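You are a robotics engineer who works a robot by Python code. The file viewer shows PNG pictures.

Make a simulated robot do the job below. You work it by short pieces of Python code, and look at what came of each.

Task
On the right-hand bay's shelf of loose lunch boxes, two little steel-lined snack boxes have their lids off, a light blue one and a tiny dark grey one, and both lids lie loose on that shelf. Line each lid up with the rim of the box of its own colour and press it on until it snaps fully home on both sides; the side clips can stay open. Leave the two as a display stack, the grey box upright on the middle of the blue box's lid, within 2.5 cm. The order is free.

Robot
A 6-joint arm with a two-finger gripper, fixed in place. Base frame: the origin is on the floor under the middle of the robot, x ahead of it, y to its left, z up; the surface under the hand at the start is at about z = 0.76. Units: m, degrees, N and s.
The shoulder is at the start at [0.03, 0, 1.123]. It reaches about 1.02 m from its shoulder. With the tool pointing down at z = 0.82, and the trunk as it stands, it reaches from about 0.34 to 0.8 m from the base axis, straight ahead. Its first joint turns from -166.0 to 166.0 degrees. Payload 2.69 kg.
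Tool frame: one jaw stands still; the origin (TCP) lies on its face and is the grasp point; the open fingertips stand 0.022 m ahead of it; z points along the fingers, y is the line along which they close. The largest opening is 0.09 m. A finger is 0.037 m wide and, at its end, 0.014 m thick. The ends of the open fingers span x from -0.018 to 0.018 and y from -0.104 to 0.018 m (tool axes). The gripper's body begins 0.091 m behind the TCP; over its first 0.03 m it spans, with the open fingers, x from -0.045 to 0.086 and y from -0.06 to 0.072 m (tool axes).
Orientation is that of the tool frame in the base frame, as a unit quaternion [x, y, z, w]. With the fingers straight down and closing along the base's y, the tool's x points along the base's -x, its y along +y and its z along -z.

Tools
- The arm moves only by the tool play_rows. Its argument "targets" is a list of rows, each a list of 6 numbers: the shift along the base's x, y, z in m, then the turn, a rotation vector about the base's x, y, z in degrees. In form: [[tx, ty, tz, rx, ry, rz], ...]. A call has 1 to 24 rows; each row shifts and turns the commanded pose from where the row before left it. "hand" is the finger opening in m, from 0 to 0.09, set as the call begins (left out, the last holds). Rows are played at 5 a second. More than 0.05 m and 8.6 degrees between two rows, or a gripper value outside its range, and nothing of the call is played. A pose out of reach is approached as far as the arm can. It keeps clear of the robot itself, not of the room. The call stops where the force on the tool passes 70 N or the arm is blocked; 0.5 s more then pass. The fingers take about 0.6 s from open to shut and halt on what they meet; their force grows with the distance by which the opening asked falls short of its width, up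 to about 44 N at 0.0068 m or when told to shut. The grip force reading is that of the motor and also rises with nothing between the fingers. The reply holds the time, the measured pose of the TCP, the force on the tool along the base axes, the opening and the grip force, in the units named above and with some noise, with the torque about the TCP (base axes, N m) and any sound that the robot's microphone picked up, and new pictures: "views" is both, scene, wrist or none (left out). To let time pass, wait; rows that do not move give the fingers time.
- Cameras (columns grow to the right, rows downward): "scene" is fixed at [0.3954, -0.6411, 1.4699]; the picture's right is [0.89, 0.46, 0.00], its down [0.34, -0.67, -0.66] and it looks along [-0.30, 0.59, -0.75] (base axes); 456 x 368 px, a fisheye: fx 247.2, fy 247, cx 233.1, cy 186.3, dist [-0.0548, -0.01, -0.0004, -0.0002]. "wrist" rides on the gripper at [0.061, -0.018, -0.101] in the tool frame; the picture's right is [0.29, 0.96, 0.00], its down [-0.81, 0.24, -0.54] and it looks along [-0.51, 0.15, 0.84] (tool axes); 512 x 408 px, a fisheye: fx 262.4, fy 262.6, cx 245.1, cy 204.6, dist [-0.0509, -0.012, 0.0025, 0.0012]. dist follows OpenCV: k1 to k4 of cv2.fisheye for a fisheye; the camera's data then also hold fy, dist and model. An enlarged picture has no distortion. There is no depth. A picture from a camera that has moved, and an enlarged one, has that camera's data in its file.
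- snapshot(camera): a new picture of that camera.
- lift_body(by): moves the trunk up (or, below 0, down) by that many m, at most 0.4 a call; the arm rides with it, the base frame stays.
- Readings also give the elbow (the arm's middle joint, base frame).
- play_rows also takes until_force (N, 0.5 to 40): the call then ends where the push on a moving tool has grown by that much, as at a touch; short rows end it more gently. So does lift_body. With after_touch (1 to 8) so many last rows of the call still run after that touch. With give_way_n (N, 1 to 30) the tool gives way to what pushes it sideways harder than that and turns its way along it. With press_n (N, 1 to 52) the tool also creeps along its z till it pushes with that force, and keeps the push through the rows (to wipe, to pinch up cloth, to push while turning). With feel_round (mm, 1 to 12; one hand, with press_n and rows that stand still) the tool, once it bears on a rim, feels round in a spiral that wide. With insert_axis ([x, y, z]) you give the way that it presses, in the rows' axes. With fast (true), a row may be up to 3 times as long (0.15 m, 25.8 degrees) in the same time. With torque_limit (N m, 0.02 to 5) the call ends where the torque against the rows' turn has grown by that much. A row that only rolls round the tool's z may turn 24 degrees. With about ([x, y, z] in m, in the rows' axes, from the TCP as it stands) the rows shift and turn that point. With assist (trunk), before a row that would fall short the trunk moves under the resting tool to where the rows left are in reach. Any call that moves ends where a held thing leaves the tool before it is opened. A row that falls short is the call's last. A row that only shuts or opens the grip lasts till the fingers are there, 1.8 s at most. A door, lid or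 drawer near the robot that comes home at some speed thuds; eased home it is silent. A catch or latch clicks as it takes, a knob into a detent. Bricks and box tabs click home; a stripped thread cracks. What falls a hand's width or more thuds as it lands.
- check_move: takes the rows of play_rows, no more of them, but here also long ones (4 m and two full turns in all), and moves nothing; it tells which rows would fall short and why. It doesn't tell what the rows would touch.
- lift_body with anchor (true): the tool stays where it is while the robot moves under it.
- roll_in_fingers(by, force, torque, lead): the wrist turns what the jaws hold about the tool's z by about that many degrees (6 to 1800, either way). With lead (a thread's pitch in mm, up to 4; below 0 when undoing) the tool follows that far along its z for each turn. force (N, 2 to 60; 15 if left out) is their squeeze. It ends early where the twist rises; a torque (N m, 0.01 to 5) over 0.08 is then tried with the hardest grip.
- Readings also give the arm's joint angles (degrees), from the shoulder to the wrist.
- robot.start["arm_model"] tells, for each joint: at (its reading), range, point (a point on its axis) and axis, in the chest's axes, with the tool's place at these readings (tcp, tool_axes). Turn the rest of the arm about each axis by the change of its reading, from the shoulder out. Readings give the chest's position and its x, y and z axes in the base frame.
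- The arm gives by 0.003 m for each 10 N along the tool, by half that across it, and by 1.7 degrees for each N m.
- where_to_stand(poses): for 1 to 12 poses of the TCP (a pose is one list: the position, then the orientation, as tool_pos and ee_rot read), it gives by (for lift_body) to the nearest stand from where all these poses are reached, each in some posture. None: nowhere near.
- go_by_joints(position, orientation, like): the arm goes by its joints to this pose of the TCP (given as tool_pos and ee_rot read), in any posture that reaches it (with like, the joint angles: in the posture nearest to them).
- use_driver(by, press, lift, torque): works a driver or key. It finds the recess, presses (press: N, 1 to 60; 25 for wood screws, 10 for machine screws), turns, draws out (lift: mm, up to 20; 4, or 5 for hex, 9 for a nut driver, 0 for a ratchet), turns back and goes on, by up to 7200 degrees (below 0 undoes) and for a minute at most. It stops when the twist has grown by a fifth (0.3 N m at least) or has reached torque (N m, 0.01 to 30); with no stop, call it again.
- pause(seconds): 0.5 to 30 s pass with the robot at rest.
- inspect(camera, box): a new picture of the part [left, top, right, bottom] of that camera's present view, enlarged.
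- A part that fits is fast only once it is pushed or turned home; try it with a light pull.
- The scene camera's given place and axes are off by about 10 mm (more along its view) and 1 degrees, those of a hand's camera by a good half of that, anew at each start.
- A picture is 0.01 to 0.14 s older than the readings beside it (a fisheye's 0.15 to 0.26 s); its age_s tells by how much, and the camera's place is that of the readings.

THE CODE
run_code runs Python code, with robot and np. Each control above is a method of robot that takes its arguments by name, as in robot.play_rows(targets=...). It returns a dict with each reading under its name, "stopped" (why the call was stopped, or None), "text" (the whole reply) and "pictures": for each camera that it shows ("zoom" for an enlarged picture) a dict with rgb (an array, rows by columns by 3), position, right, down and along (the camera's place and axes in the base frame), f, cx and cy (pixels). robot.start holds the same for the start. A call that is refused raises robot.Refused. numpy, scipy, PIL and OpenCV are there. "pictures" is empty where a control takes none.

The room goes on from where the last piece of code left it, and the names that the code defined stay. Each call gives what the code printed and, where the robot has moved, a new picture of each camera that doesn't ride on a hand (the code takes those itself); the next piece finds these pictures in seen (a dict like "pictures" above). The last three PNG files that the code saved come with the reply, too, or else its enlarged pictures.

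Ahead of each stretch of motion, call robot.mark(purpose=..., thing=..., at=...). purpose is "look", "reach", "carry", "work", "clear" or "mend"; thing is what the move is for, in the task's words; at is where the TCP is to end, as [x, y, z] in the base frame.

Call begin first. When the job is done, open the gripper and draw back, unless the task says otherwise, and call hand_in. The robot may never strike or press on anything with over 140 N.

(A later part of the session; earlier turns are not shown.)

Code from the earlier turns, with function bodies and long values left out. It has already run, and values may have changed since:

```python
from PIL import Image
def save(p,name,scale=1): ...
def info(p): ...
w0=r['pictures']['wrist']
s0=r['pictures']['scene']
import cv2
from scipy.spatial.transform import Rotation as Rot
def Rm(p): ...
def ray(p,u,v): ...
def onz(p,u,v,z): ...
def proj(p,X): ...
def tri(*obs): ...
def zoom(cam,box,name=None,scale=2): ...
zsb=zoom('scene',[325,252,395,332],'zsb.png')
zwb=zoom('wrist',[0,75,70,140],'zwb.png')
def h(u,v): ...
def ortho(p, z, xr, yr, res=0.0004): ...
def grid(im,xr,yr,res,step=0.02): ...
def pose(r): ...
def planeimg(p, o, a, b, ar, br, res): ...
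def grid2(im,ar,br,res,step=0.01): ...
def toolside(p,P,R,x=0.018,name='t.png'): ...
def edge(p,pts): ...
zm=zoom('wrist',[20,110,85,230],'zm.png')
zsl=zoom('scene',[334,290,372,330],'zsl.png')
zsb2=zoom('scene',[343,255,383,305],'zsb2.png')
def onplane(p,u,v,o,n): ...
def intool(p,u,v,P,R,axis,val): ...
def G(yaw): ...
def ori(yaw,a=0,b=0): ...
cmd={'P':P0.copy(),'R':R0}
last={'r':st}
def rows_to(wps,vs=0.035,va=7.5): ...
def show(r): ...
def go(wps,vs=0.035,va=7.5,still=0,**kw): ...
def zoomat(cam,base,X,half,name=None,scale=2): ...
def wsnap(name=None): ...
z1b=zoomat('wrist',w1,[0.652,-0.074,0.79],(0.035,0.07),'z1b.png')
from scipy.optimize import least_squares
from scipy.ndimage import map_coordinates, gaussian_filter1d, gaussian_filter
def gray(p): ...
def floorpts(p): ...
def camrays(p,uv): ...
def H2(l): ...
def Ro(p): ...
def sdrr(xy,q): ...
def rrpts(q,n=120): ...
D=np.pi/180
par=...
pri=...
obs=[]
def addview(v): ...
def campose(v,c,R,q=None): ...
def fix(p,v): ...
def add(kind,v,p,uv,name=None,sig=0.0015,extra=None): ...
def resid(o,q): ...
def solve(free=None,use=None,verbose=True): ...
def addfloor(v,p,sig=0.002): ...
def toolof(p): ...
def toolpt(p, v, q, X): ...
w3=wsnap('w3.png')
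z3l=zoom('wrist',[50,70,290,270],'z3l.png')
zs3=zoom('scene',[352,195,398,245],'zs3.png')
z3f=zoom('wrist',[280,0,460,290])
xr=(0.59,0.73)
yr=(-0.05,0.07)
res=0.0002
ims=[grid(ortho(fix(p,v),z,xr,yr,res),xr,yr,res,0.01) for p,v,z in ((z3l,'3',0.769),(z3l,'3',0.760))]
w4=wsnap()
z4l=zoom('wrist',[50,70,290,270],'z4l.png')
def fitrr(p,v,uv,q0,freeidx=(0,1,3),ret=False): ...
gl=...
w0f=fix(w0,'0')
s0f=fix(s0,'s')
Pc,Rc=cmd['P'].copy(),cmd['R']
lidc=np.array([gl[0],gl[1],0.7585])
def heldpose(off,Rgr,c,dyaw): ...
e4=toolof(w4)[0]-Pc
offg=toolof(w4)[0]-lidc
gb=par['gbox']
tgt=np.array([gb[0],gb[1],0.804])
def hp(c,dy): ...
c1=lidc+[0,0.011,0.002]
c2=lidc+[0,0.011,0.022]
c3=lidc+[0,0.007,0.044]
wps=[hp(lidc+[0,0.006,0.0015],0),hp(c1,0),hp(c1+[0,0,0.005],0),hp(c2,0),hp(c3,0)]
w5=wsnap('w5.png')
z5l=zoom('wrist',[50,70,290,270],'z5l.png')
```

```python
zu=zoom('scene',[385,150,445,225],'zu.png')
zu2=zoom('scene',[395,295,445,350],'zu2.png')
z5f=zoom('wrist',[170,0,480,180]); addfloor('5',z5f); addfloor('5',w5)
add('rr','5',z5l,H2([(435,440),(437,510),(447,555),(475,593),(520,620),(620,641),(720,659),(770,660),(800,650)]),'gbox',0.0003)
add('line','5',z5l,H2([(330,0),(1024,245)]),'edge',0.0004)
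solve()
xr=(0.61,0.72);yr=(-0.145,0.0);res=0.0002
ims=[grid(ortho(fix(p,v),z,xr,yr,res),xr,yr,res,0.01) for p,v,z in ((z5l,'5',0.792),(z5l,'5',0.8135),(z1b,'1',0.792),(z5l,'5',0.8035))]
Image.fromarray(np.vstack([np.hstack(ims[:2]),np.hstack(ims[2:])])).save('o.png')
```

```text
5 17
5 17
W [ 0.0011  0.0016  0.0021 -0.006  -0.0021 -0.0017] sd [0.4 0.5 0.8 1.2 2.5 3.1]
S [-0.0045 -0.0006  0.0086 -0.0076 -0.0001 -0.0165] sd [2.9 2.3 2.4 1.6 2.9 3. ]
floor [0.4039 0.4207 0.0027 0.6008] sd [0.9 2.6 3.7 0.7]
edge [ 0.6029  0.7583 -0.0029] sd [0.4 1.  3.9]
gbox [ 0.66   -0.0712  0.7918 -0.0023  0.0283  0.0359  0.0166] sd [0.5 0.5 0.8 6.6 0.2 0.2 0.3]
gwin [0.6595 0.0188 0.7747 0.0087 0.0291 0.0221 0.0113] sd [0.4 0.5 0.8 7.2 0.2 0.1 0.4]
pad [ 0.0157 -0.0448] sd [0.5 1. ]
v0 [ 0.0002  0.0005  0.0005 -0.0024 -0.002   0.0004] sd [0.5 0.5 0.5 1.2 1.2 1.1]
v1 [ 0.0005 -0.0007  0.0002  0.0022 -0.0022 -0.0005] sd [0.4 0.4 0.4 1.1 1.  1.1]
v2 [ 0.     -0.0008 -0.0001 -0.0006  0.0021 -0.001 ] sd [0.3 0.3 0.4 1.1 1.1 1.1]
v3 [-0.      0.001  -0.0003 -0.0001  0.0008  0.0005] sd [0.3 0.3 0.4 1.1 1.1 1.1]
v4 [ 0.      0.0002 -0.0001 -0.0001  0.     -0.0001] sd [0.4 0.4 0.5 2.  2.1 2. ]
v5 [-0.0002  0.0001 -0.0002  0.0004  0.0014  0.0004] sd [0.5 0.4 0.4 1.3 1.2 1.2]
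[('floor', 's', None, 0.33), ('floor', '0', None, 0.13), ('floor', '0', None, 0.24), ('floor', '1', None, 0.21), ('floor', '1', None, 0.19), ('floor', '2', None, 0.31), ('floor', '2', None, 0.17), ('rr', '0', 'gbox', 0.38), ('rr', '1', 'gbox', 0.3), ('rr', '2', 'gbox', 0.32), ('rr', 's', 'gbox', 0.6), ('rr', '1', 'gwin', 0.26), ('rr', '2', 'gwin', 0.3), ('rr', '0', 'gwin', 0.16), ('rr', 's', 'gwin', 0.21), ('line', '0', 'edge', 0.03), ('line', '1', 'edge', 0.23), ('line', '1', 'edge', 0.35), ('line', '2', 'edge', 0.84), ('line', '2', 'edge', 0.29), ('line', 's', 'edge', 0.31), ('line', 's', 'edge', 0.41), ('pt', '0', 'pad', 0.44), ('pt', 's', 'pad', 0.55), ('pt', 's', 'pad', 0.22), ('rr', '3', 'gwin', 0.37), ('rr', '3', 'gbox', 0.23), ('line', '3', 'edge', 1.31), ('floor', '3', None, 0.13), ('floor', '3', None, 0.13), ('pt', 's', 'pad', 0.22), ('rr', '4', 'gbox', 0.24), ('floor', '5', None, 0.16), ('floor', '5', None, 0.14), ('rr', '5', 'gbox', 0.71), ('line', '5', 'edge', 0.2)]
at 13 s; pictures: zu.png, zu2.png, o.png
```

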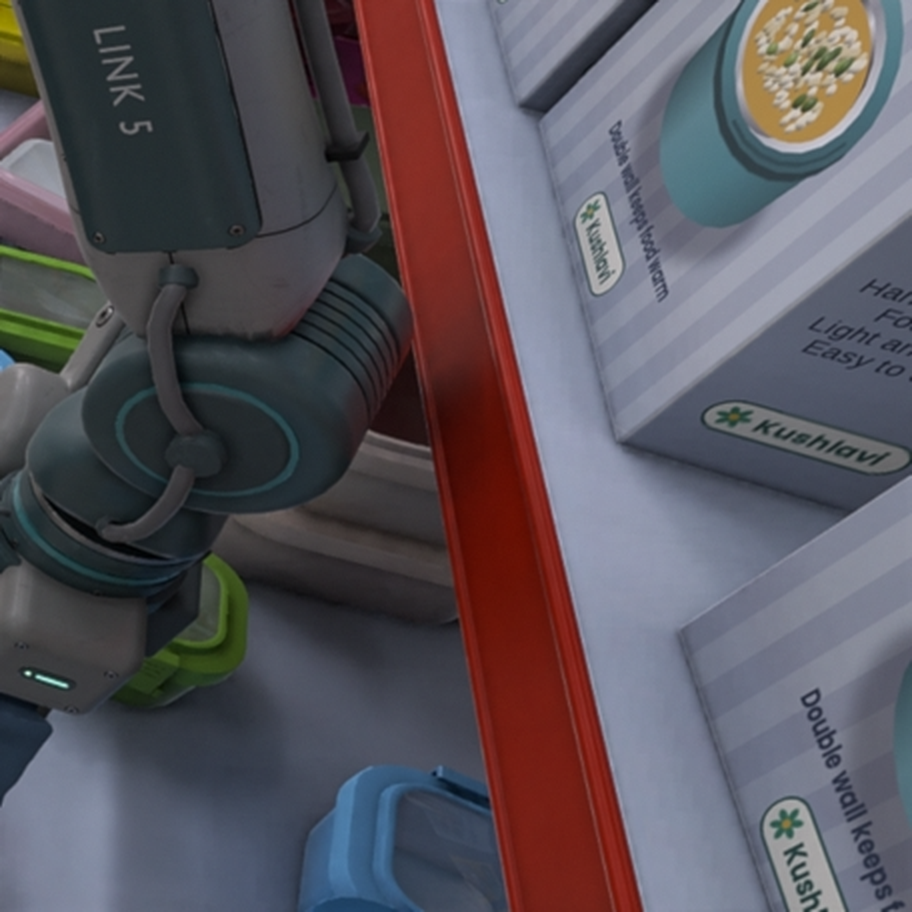

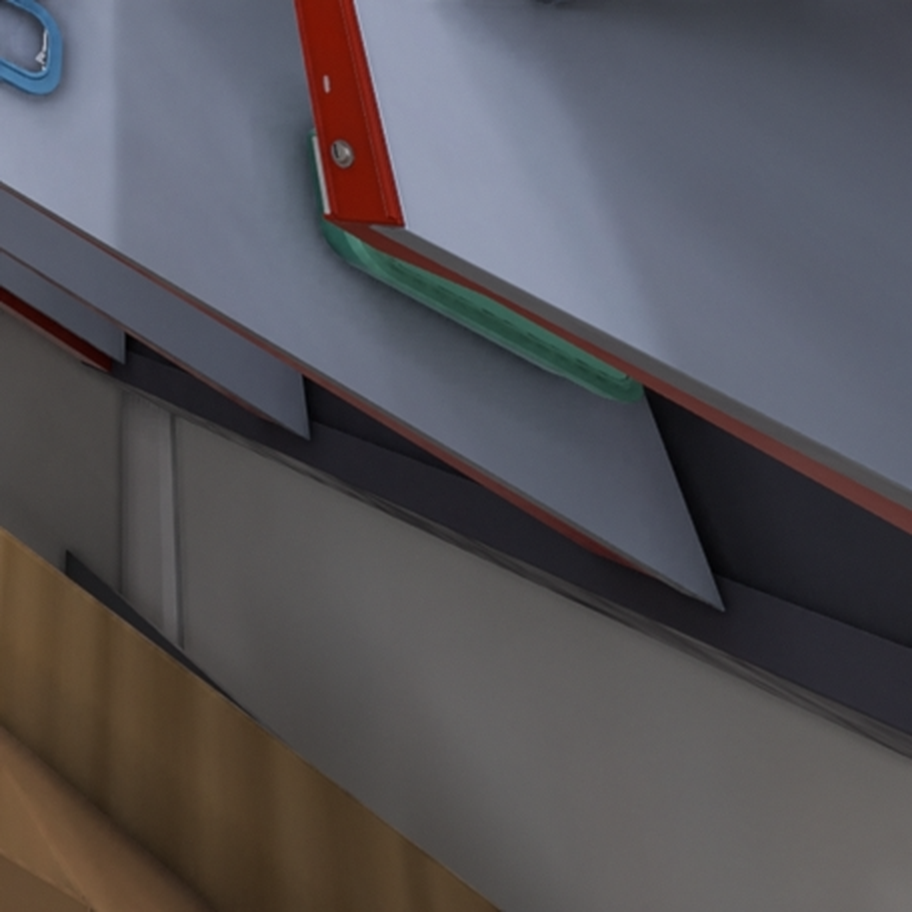

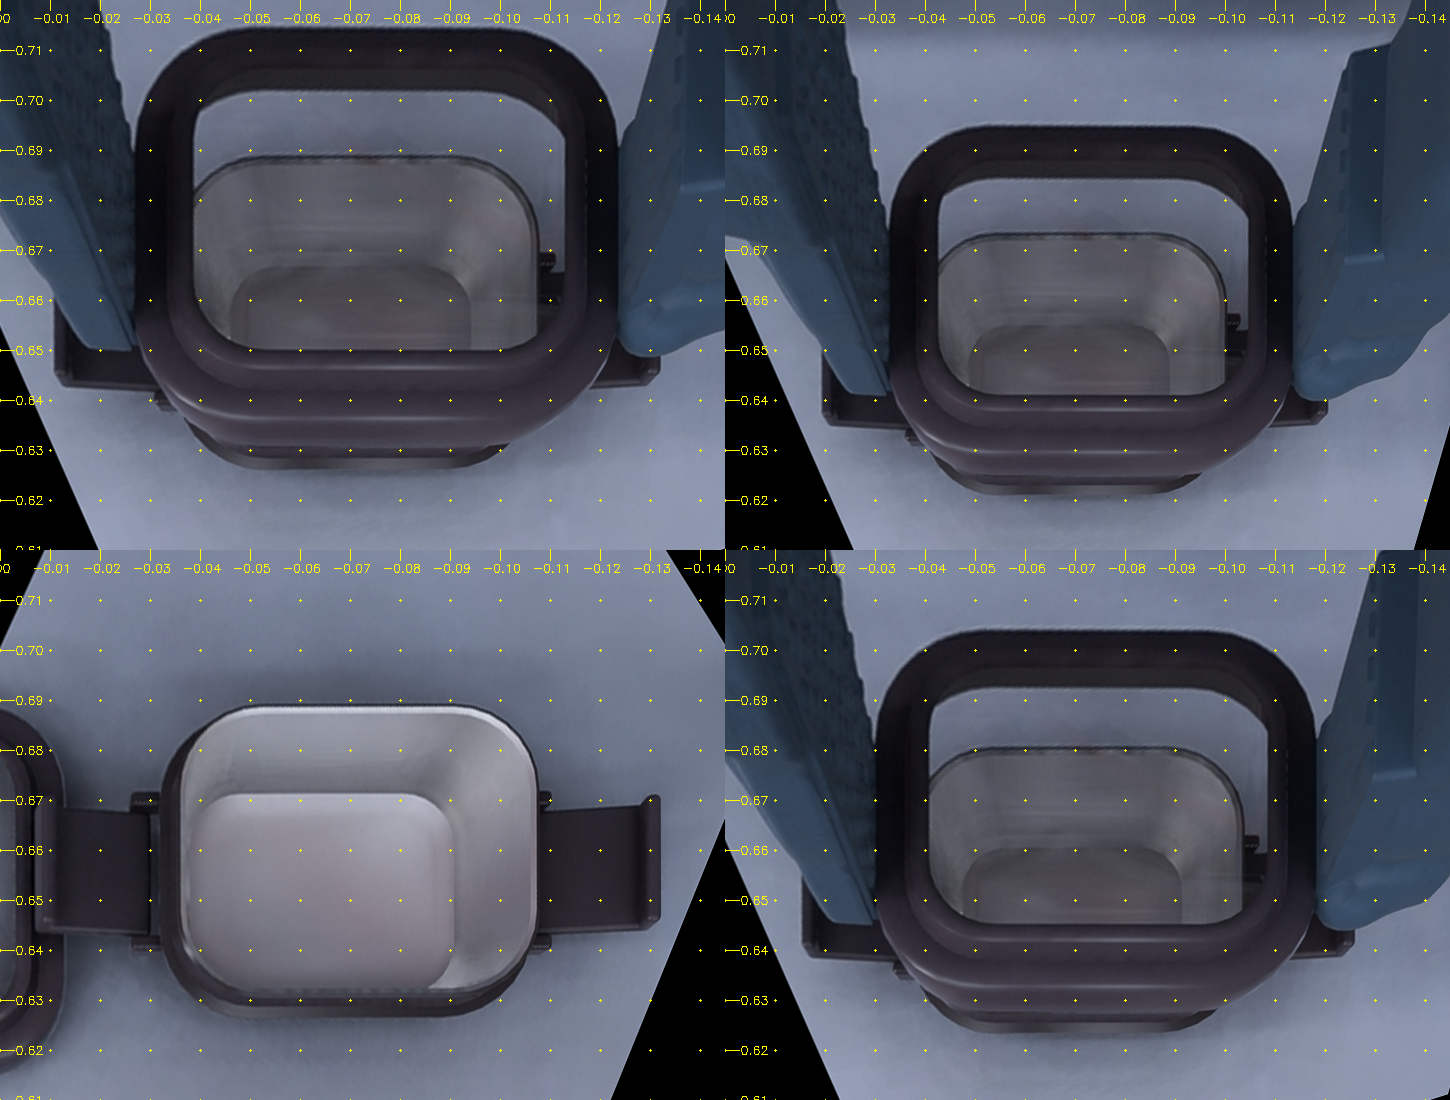

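```python
ce=onz(fix(zsb,'s'),*h(82,782),0.7583); print('shelf corner',ce)
for q in [(404,226),(330,218)]: print('upper',onplane(fix(zu2,'s'),*h(*q),ce,np.array([0,1.,0])))
robot.mark(purpose='carry',thing='dark grey lid',at=[0.66,-0.032,0.81])
Pa=cmd['P']+[-0.0005,0.0017,-0.006]
r6=go([(Pa,None),(Pa+[0,0,-0.018],None)],vs=0.003,until_force=5)
w6=wsnap(); print(toolof(w6)[0],toolof(w5)[0])
z6l=zoom('wrist',[50,70,290,270],'z6l.png')
zs6=zoom('scene',[352,205,402,255],'zs6.png')
```

```text
shelf corner [ 0.6043 -0.4975  0.7583]
upper [ 0.6992 -0.4975  1.1013]
upper [ 0.6979 -0.4975  1.0663]
{'stopped': "stopped in row 9: the force on the tool changed by as much as was asked; the commanded pose now lies on the row's line, as far along as the tool got", 'clock': 14.9, 'tool_pos': [0.6601, -0.0322, 0.8148], 'contact_force': [0.0, -0.3, -0.2], 'wrist_torque': [0.01, -0.01, 0.01], 'width': 0.078, 'gripper_force': 36.1, 'joint angles': [5.6, 54.8, 0.0, 87.2, 12.1, 36.1, -15.1]}
  | joints allow a turn about the tool's z of: [180.0, -150.0]
  | stopped in row 9: the force on the tool changed by as much as was asked; the commanded pose now lies on the row's line, as far along as the tool got
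  err mm [-1.6245 -1.4379 12.3   ] deg [-0.1141  0.0267  0.2151] wrist [ 0.6478 -0.0607  1.0508]
cam in tool [ 0.0629 -0.0173 -0.1012] [-0.5132  0.1532  0.8446]
[ 0.6585 -0.0315  0.8146] [ 0.66   -0.034   0.8275]
at 15 s; pictures: scene, z6l.png, zs6.png
```

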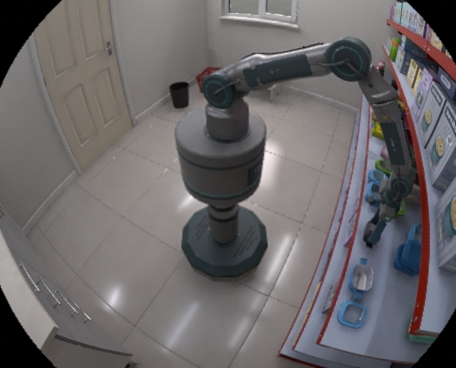

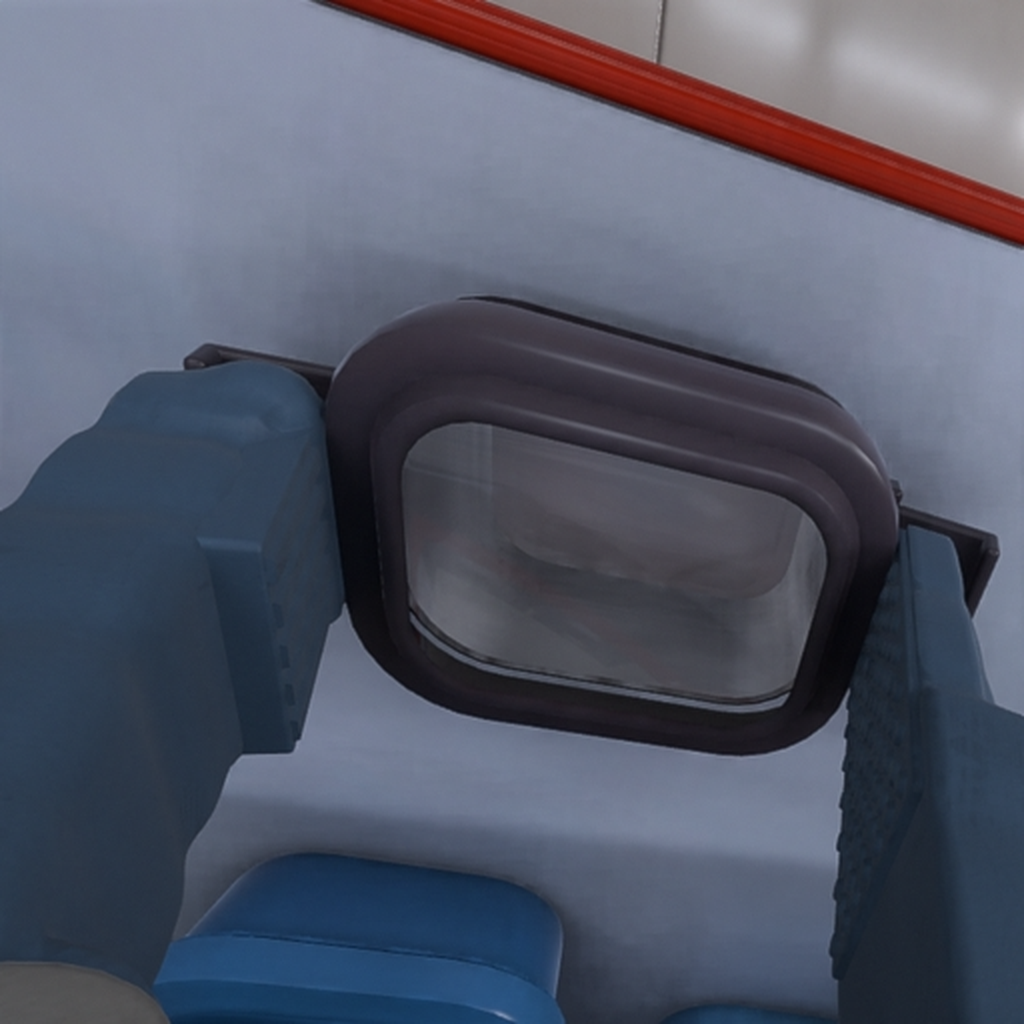

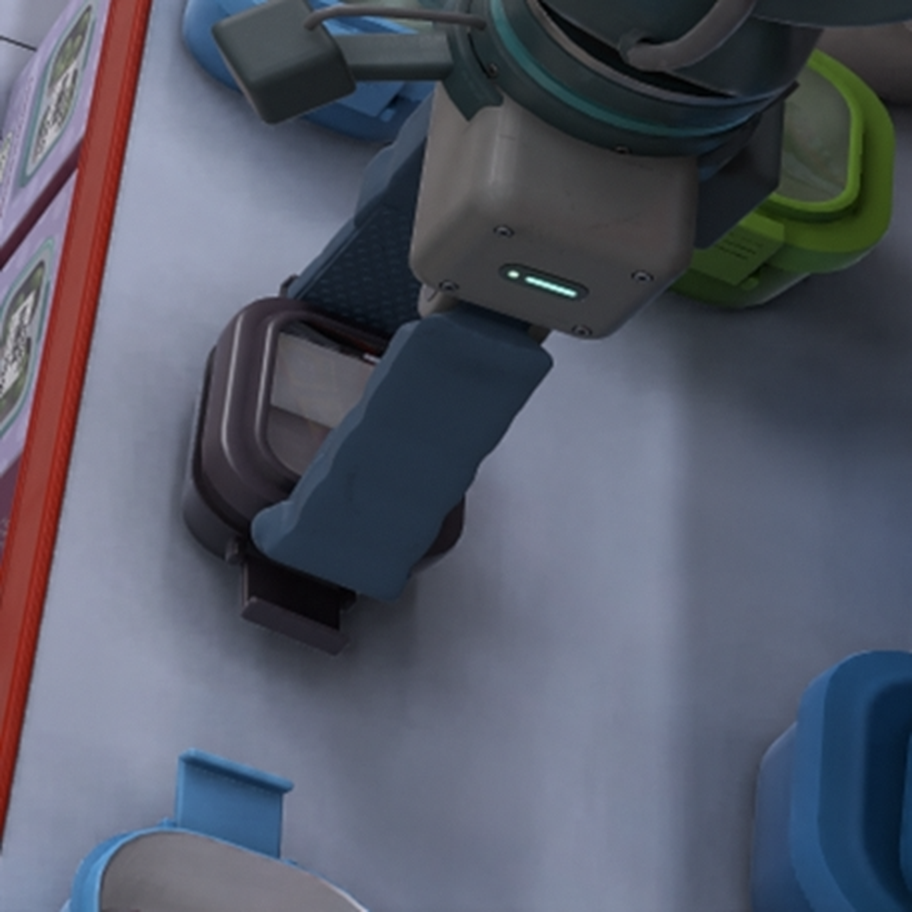

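```python
z6f=zoom('wrist',[170,0,480,180]); n0=len(obs); addfloor('6',z6f); addfloor('6',w6)
add('line','6',z6l,H2([(311,0),(1024,248)]),'edge',0.0004)
add('rr','6',z6l,H2([(415,610),(450,642),(490,661),(600,681),(700,698),(745,702),(790,690)]),'gbox',0.0004)
solve(['v6'],obs[n0:])
xr=(0.61,0.72);yr=(-0.145,0.0);res=0.0002
ims=[grid(ortho(fix(p,v),z,xr,yr,res),xr,yr,res,0.01) for p,v,z in ((z6l,'6',0.785),(z6l,'6',0.8015),(z1b,'1',0.785),(z6l,'6',0.791))]
Image.fromarray(np.vstack([np.hstack(ims[:2]),np.hstack(ims[2:])])).save('o.png')
zz=zoom('scene',[360,222,384,248],'zz.png')
```

```text
6 17
6 16
v6 [-0.0005  0.0002  0.0009 -0.0017 -0.0024 -0.0009] sd [0.3 0.2 0.4 1.  0.8 0.9]
[('floor', '6', None, 0.12), ('floor', '6', None, 0.17), ('line', '6', 'edge', 0.94), ('rr', '6', 'gbox', 0.24)]
at 15 s; pictures: o.png, zz.png
```

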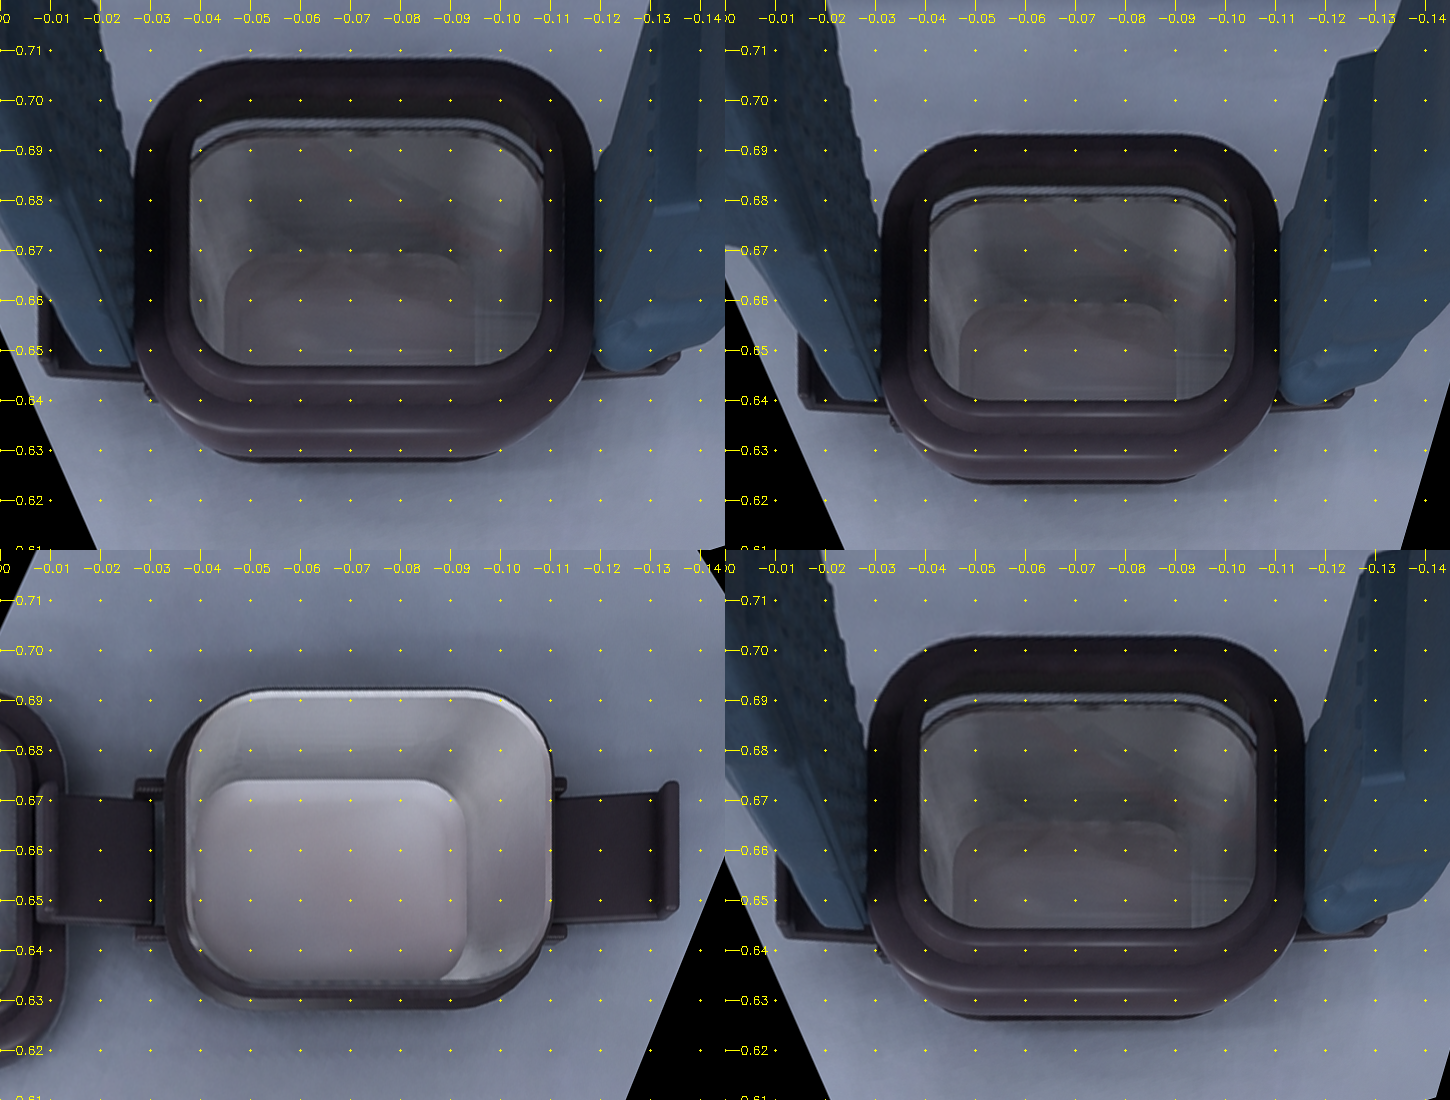

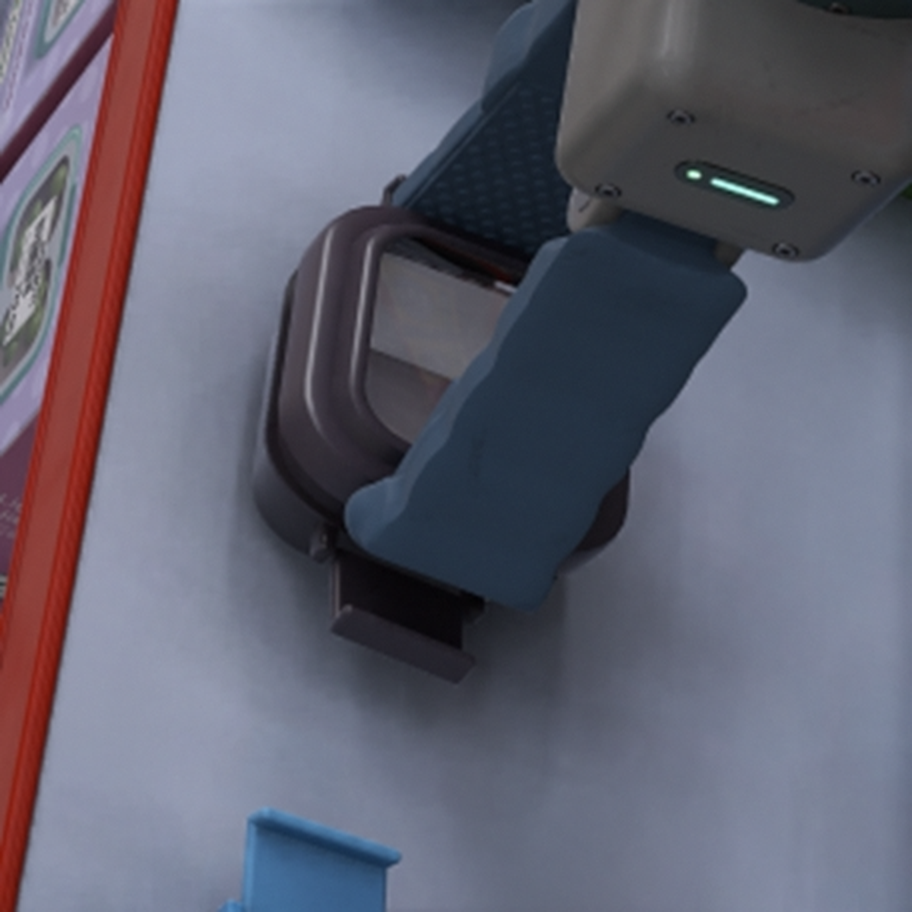

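```python
def resync(e=np.array([-0.0025,-0.001,0.001])):
    p=robot.snapshot(camera='wrist')['pictures']['wrist']; P=(toolof(p)[0]+pose(last['r'])[0])/2; cmd['P']=P-e; print('tool',P); return P
resync()
robot.mark(purpose='work',thing='dark grey lid',at=[0.66,-0.032,0.807])
r7=go([],still=12,press_n=35,insert_axis=[0,0,-1])
w7=wsnap(); print(toolof(w7)[0])
z7l=zoom('wrist',[50,70,290,270],'z7l.png')
zz7=zoom('scene',[360,222,384,248],'zz.png')
```

```text
tool [ 0.6593 -0.0319  0.8147]
{'stopped': None, 'clock': 17.4, 'tool_pos': [0.6612, -0.0309, 0.8042], 'contact_force': [-6.1, 2.6, 34.7], 'wrist_torque': [-0.89, 0.17, -0.2], 'width': 0.0785, 'gripper_force': 36.6, 'joint angles': [4.9, 56.4, 0.0, 86.1, 9.9, 35.2, -12.3]}
  | mean force: [-4.72, 1.63, 25.8]
  | joints allow a turn about the tool's z of: [180.0, -150.0]
  | heard: snap
  err mm [-0.5802 -0.0412 -9.4949] deg [-1.5836 -0.1574 -0.5244] wrist [ 0.6478 -0.0532  1.0408]
cam in tool [ 0.0628 -0.0192 -0.102 ] [-0.5136  0.1561  0.8437]
[ 0.6597 -0.0318  0.8047]
at 17 s; pictures: scene, z7l.png, zz.png
```

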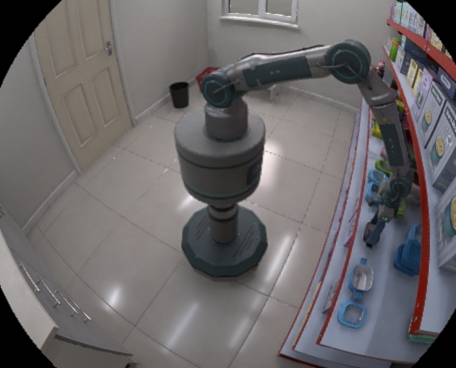

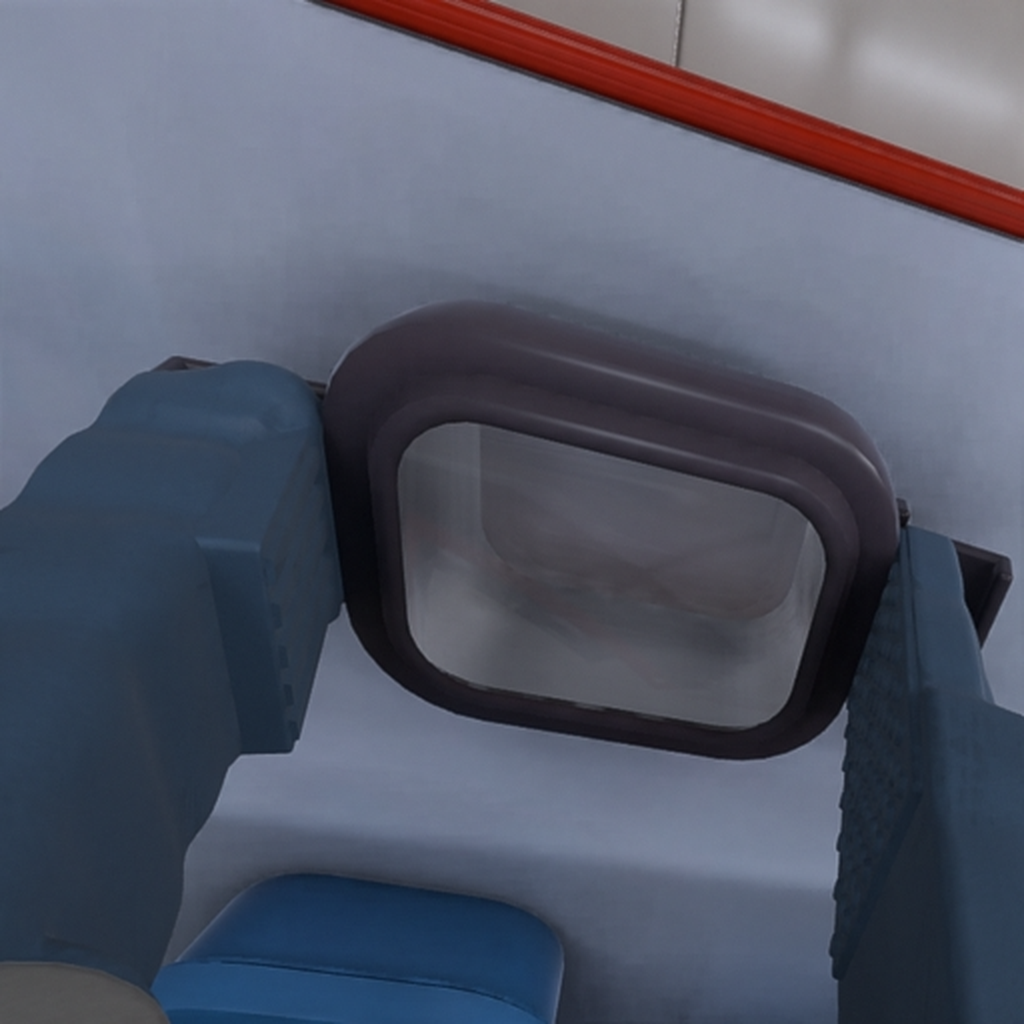

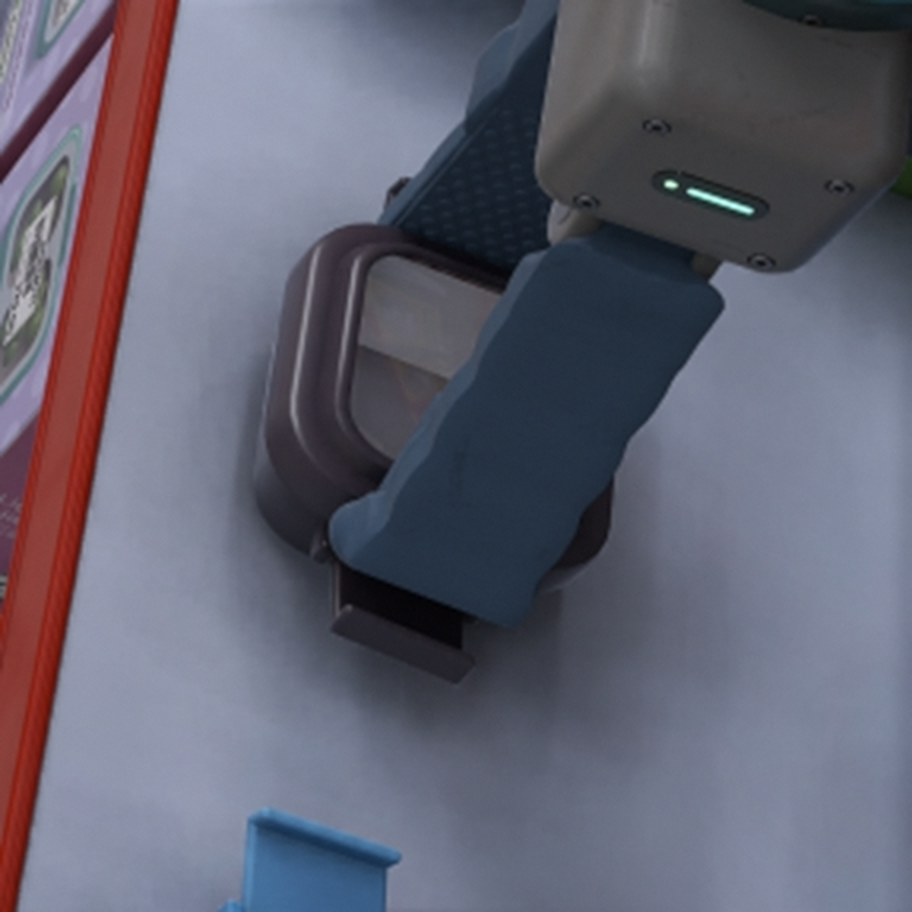

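```python
r8=robot.play_rows(targets=[[0,0,0,0.6,0,0]]*5+[[0]*6]*3,press_n=40,insert_axis=[0,0,-1],about=[0,0,-0.014])
cmd['R']=Rot.from_rotvec([3,0,0],degrees=True)*cmd['R']; last['r']=r8; show(r8)
w8=wsnap(); print(toolof(w8)[0],(toolof(w8)[1]*toolof(w6)[1].inv()).as_rotvec(degrees=True))
z8l=zoom('wrist',[50,70,290,270],'z7l.png')
zz8=zoom('scene',[360,222,384,248],'zz.png')
```

```text
{'stopped': None, 'clock': 19.2, 'tool_pos': [0.6608, -0.031, 0.805], 'contact_force': [-5.0, 5.4, 39.3], 'wrist_torque': [-1.64, 0.2, -0.22], 'width': 0.0785, 'gripper_force': 37.4, 'joint angles': [5.7, 56.5, 0.0, 86.0, 12.9, 35.3, -15.7]}
  | mean force: [-5.53, 5.35, 39.52]
  | joints allow a turn about the tool's z of: [190.0, -150.0]
  err mm [-0.9802 -0.1412 -8.6949] deg [-2.8775 -0.5201 -0.1704] wrist [ 0.646  -0.0604  1.0407]
cam in tool [ 0.0608 -0.0193 -0.1009] [-0.514   0.1519  0.8442]
[ 0.6614 -0.0324  0.8044] [ 0.1666 -0.5976 -0.4017]
at 19 s; pictures: scene, z7l.png, zz.png
```

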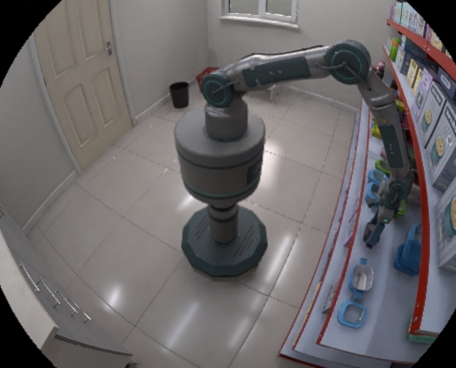

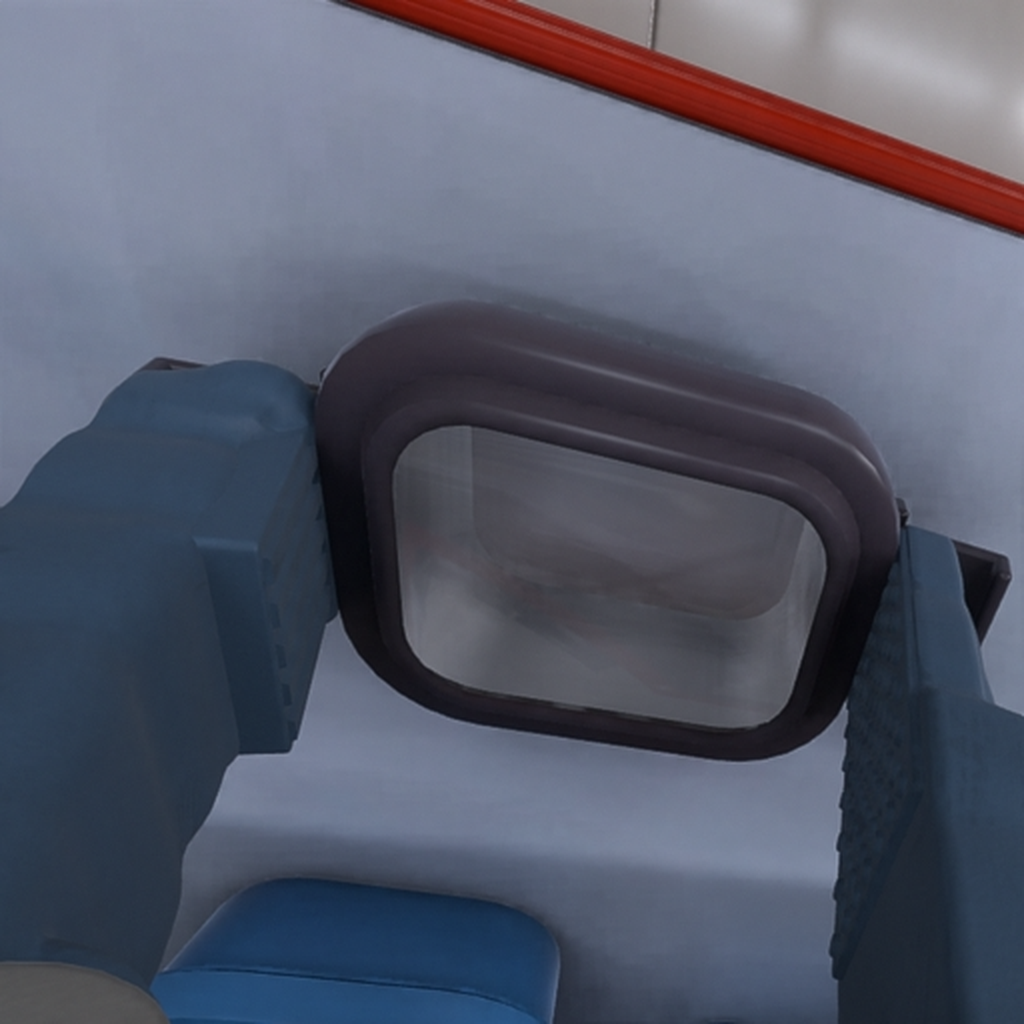

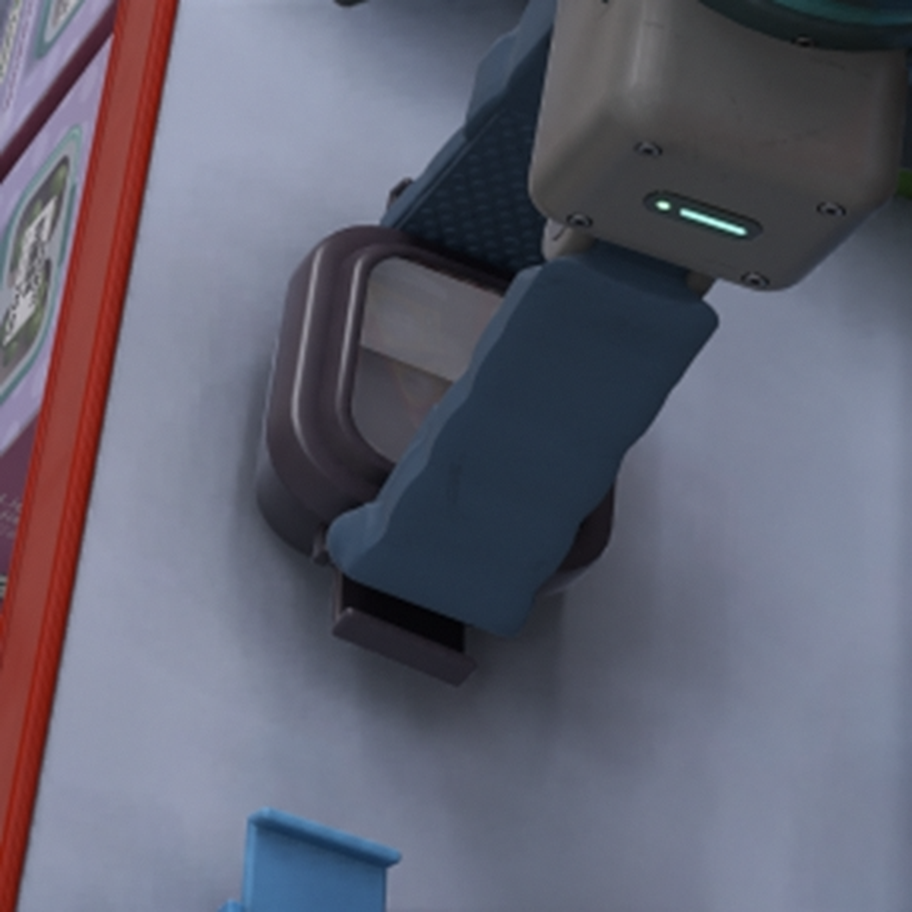

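```python
def snapedges(p,X,N,rng=0.002,sign=1,minc=4):
    # X: 3D pts, N: 3D normals; find the strongest gradient (sign: brightness rises along N)
    g=gray(p); t=np.arange(-rng,rng+1e-9,0.00005); out=[];ok=[]
    for x,n in zip(X,N):
        uv=proj(p,x+t[:,None]*n)
        if uv.min()<0 or uv[:,0].max()>g.shape[1]-1 or uv[:,1].max()>g.shape[0]-1: out.append(uv[0]);ok.append(False);continue
        v=np.log(map_coordinates(g,[uv[:,1],uv[:,0]],order=1)+15)*50; d=gaussian_filter1d(v,5,order=1,mode='nearest')*10
        d=np.abs(d) if sign==0 else d*sign; i=np.argmax(d); out.append(uv[i]); ok.append(d[i]>minc and 2<i<len(t)-3)
    return np.array(out),np.array(ok)
def rrn(q,n=120):
    X=rrpts(q,n); T=np.roll(X,-1,0)-np.roll(X,1,0); N=np.c_[T[:,1],-T[:,0],np.zeros(n)]; return X,N/np.linalg.norm(N,axis=1)[:,None]
def draw(p,sets,name):
    im=cv2.resize(np.asarray(p['rgb']).astype(np.uint8),None,fx=2,fy=2,interpolation=cv2.INTER_CUBIC)
    im=(255*(im/255.)**0.7).astype(np.uint8)
    for uv,c in zip(sets,[(255,255,0),(0,255,0),(255,0,0),(0,255,255)]):
        for u,v in uv: cv2.circle(im,(int(round(u*2+.5)),int(round(v*2+.5))),1,c,-1)
    Image.fromarray(im).save(name)
n0=len(obs); addfloor('8',zoom('wrist',[170,0,480,180])); addfloor('8',w8); add('line','8',z8l,H2([(333,0),(1024,238)]),'edge',0.0004); solve(['v8'],obs[n0:])
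A=fix(z5l,'5'); B=fix(z8l,'8')
curves=[([0.661,-0.0731,0.8135,0,0.0335,0.040,0.019],1,lambda X,N:(N[:,0]>0.15)),([0.661,-0.0731,0.8035,0,0.033,0.040,0.019],1,lambda X,N:(N[:,0]<-0.5)&(N[:,0]>-0.93)),([0.660,-0.0725,0.8197,0,0.0221,0.0291,0.0113],-1,lambda X,N:N[:,0]<0.2)]
M=[];Nn=[];Sg=[];ua=[]
for q,sg,sel in curves:
    X,N=rrn(q,160); s=sel(X,N); X=X[s];N=N[s]; uv,ok=snapedges(A,X,N,0.0015,sg); ua.append(uv[ok])
    M+= [onz(A,u,v,q[2]) for u,v in uv[ok]]; Nn+=list(N[ok]); Sg+=[sg]*ok.sum()
M=np.array(M);Nn=np.array(Nn)*np.array(Sg)[:,None]; c0=np.array([0.661,-0.0731,0.8135])
def fit6(B,M,Nn,c0,x0):
    x=np.array(x0,float); Tn=np.cross(Nn,[0,0,1])
    T=lambda x,M:Rot.from_rotvec(x[3:]).apply(M-c0)+c0+x[:3]
    for rng in (0.002,0.001,0.0008):
        uv,ok=snapedges(B,T(x,M),Nn,rng,1,2.5)
        def f(x):
            a=proj(B,T(x,M[ok])); t=proj(B,T(x,M[ok]+Tn[ok]*0.001))-a; t/=np.linalg.norm(t,axis=1)[:,None]; e=uv[ok]-a; return t[:,0]*e[:,1]-t[:,1]*e[:,0]
        s=least_squares(f,x,x_scale=0.001,loss='soft_l1',f_scale=0.3); x=s.x
    print('shift',x[:3],'centre',c0+x[:3],'rot deg',x[3:]/D,'n',ok.sum(),'rms px',f(x).std(),'sd',np.sqrt(np.diag(np.linalg.inv(s.jac.T@s.jac)))*0.3/[1,1,1,D,D,D]); return x,uv[ok],proj(B,T(x,M))
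x,uv,pm=fit6(B,M,Nn,c0,[0,0.002,-0.021,0,0,0]); draw(A,ua,'a.png'); draw(B,[uv,pm],'b.png')
```

```text
8 16
8 15
v8 [ 0.0001 -0.0001 -0.0001 -0.0012 -0.0006  0.0008] sd [0.6 0.4 0.5 1.  0.8 1. ]
[('floor', '8', None, 0.09), ('floor', '8', None, 0.21), ('line', '8', 'edge', 0.18)]
shift [ 0.0009  0.0015 -0.0211] centre [ 0.6619 -0.0716  0.7924] rot deg [-0.0727 -0.3566 -0.3921] n 161 rms px 0.139636479914513 sd [0.     0.     0.     0.0559 0.04   0.06  ]
at 19 s; pictures: a.png, b.png
```

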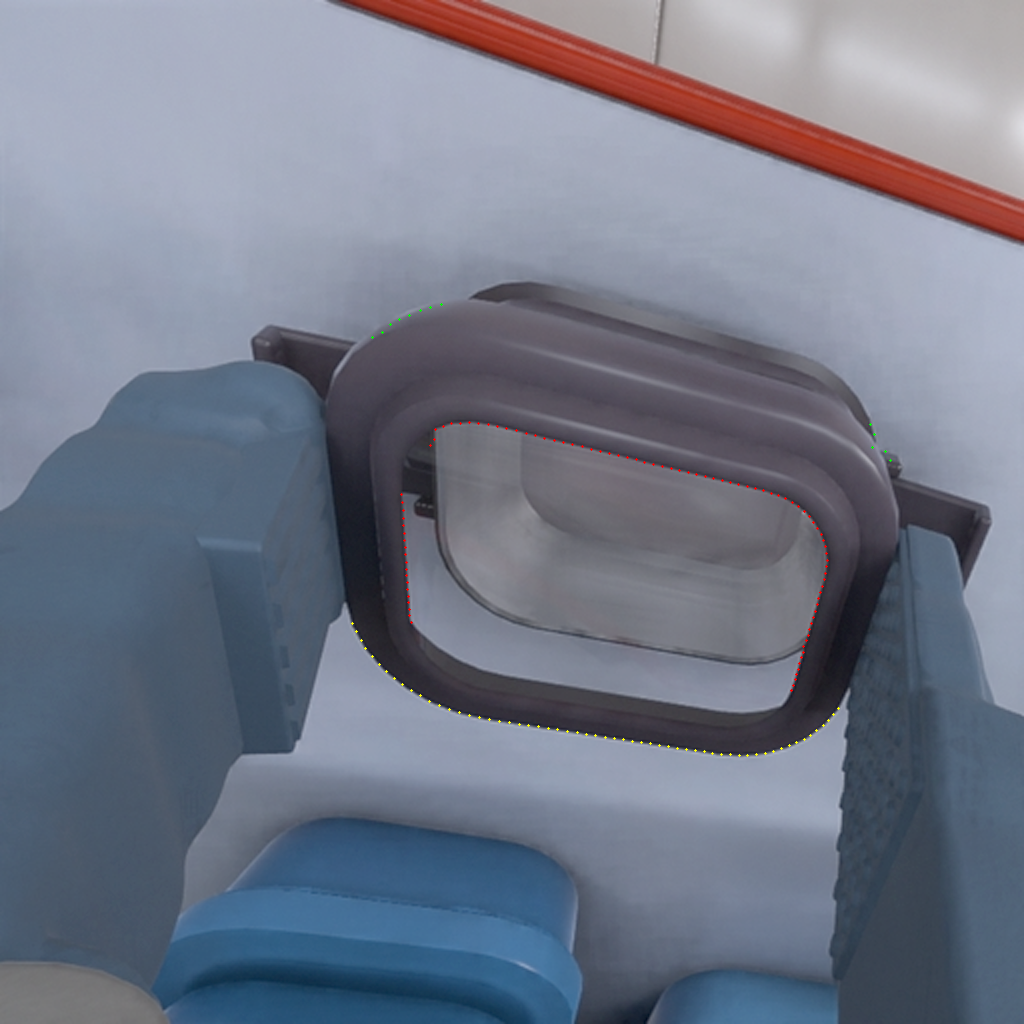

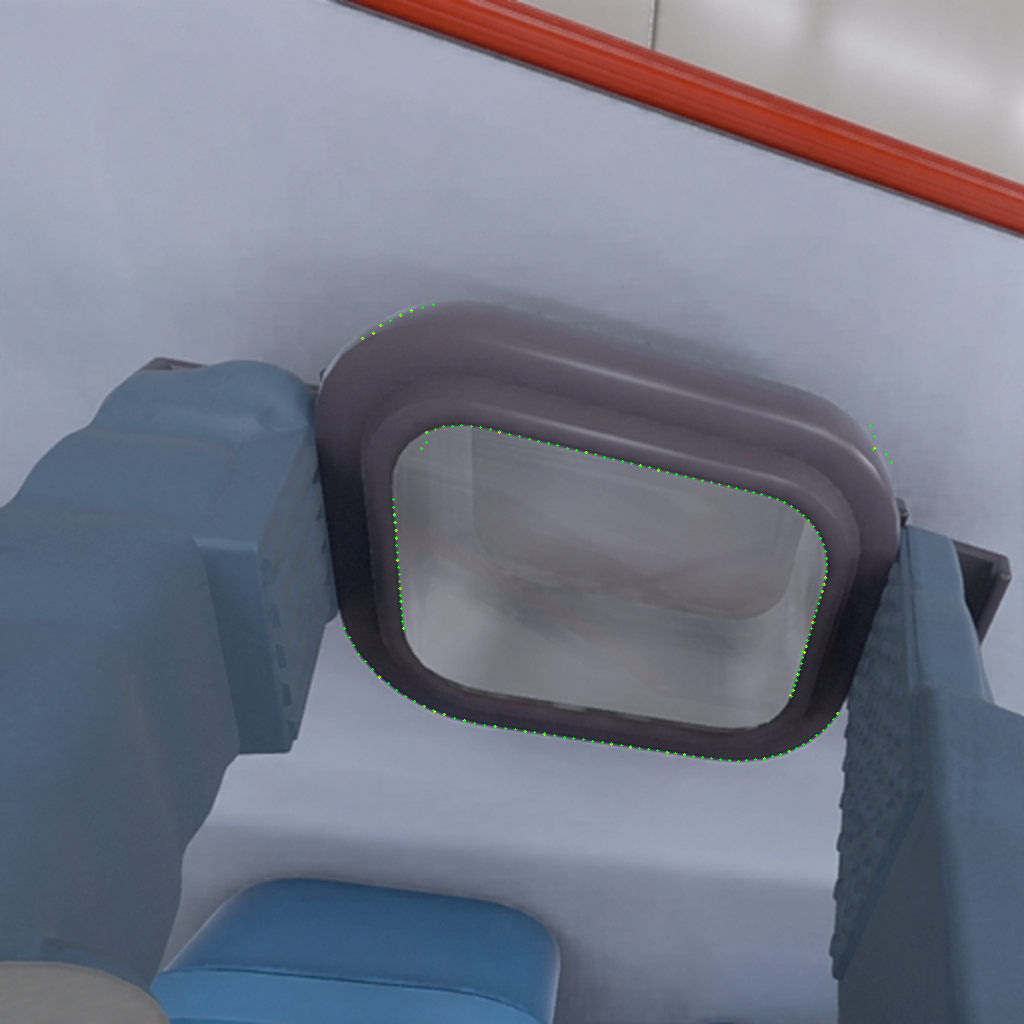

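```python
Mg,Ng,cg=M.copy(),Nn.copy(),c0.copy()
par['bbox']=np.array([0.66,-0.265,0.80,0.12,0.037,0.045,0.025]); par['bwin']=np.array([0.668,-0.375,0.776,0.0,0.034,0.027,0.017])
n0=len(obs)
add('rr','s',zsb2,H2([(217,215),(225,183),(250,160),(290,152),(330,158),(400,182),(460,206),(510,248),(545,305),(557,360),(561,440),(565,500),(555,545),(530,568),(490,575),(450,568),(380,544),(320,519),(270,483),(235,435),(216,385),(215,300)]),'bbox',0.0006)
add('rr','0',zwb,H2([(403,815),(412,797),(435,795),(480,805),(520,815),(560,843),(588,885),(603,925),(598,944),(560,949),(520,950),(480,938),(440,903),(412,852)]),'bbox',0.0012)
add('rr','0',zm,H2([(47,0),(75,55),(110,100),(160,145),(220,180),(300,199),(503,180),(500,140),(480,75),(452,0)]),'bbox',0.0007)
add('rr','s',zsl,H2([(247,420),(255,335),(275,297),(310,285),(350,295),(450,343),(530,385),(575,425),(603,480),(606,540),(600,620),(585,652),(550,664),(500,655),(400,603),(310,553),(265,490)]),'bwin',0.0006)
add('rr','0',zwb,H2([(265,778),(275,768),(310,775),(345,790),(365,815),(410,895),(402,912),(370,908),(330,893),(300,858),(275,810)]),'bwin',0.0012)
solve(['bbox','bwin'],obs[n0:])
S2=fix(zsb2,'s');W0=fix(zwb,'0');ZM=fix(zm,'0')
print(tri((S2,*h(318,647)),(W0,*h(363,830))),tri((S2,*h(443,692)),(W0,*h(390,882))))
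print(tri((S2,*h(315,68)),(ZM,*h(598,25))),tri((S2,*h(423,103)),(ZM,*h(634,146))))
xr=(0.59,0.73);yr=(-0.45,-0.18);res=0.00025
ims=[grid(ortho(fix(p,v),z,xr,yr,res),xr,yr,res,0.01) for p,v,z in ((zsb,'s',0.769),(zwb,'0',0.769))]
Image.fromarray(np.vstack(ims)).save('o.png')
```

```text
bbox [ 0.6537 -0.2635  0.803   0.1257  0.0372  0.0445  0.0269] sd [ 0.2  0.1  0.2 12.5  0.2  0.2  0.8]
bwin [ 0.6703 -0.38    0.7751  0.0178  0.0344  0.0269  0.0186] sd [ 0.3  0.2  0.4 16.4  0.3  0.3  1.1]
[('rr', 's', 'bbox', 0.23), ('rr', '0', 'bbox', 0.37), ('rr', '0', 'bbox', 0.23), ('rr', 's', 'bwin', 0.31), ('rr', '0', 'bwin', 0.25)]
(array([ 0.6491, -0.3347,  0.7986]), [np.float64(0.00037532436267115235), np.float64(0.00037532436267092683)]) (array([ 0.674 , -0.3314,  0.7992]), [np.float64(0.00034966717958903826), np.float64(0.000349667179589137)])
(array([ 0.6328, -0.195 ,  0.7981]), [np.float64(0.0001708755271445134), np.float64(0.00017087552714460904)]) (array([ 0.6577, -0.1921,  0.7987]), [np.float64(2.849231338641274e-05), np.float64(2.8492313386292303e-05)])
at 19 s; pictures: o.png
```

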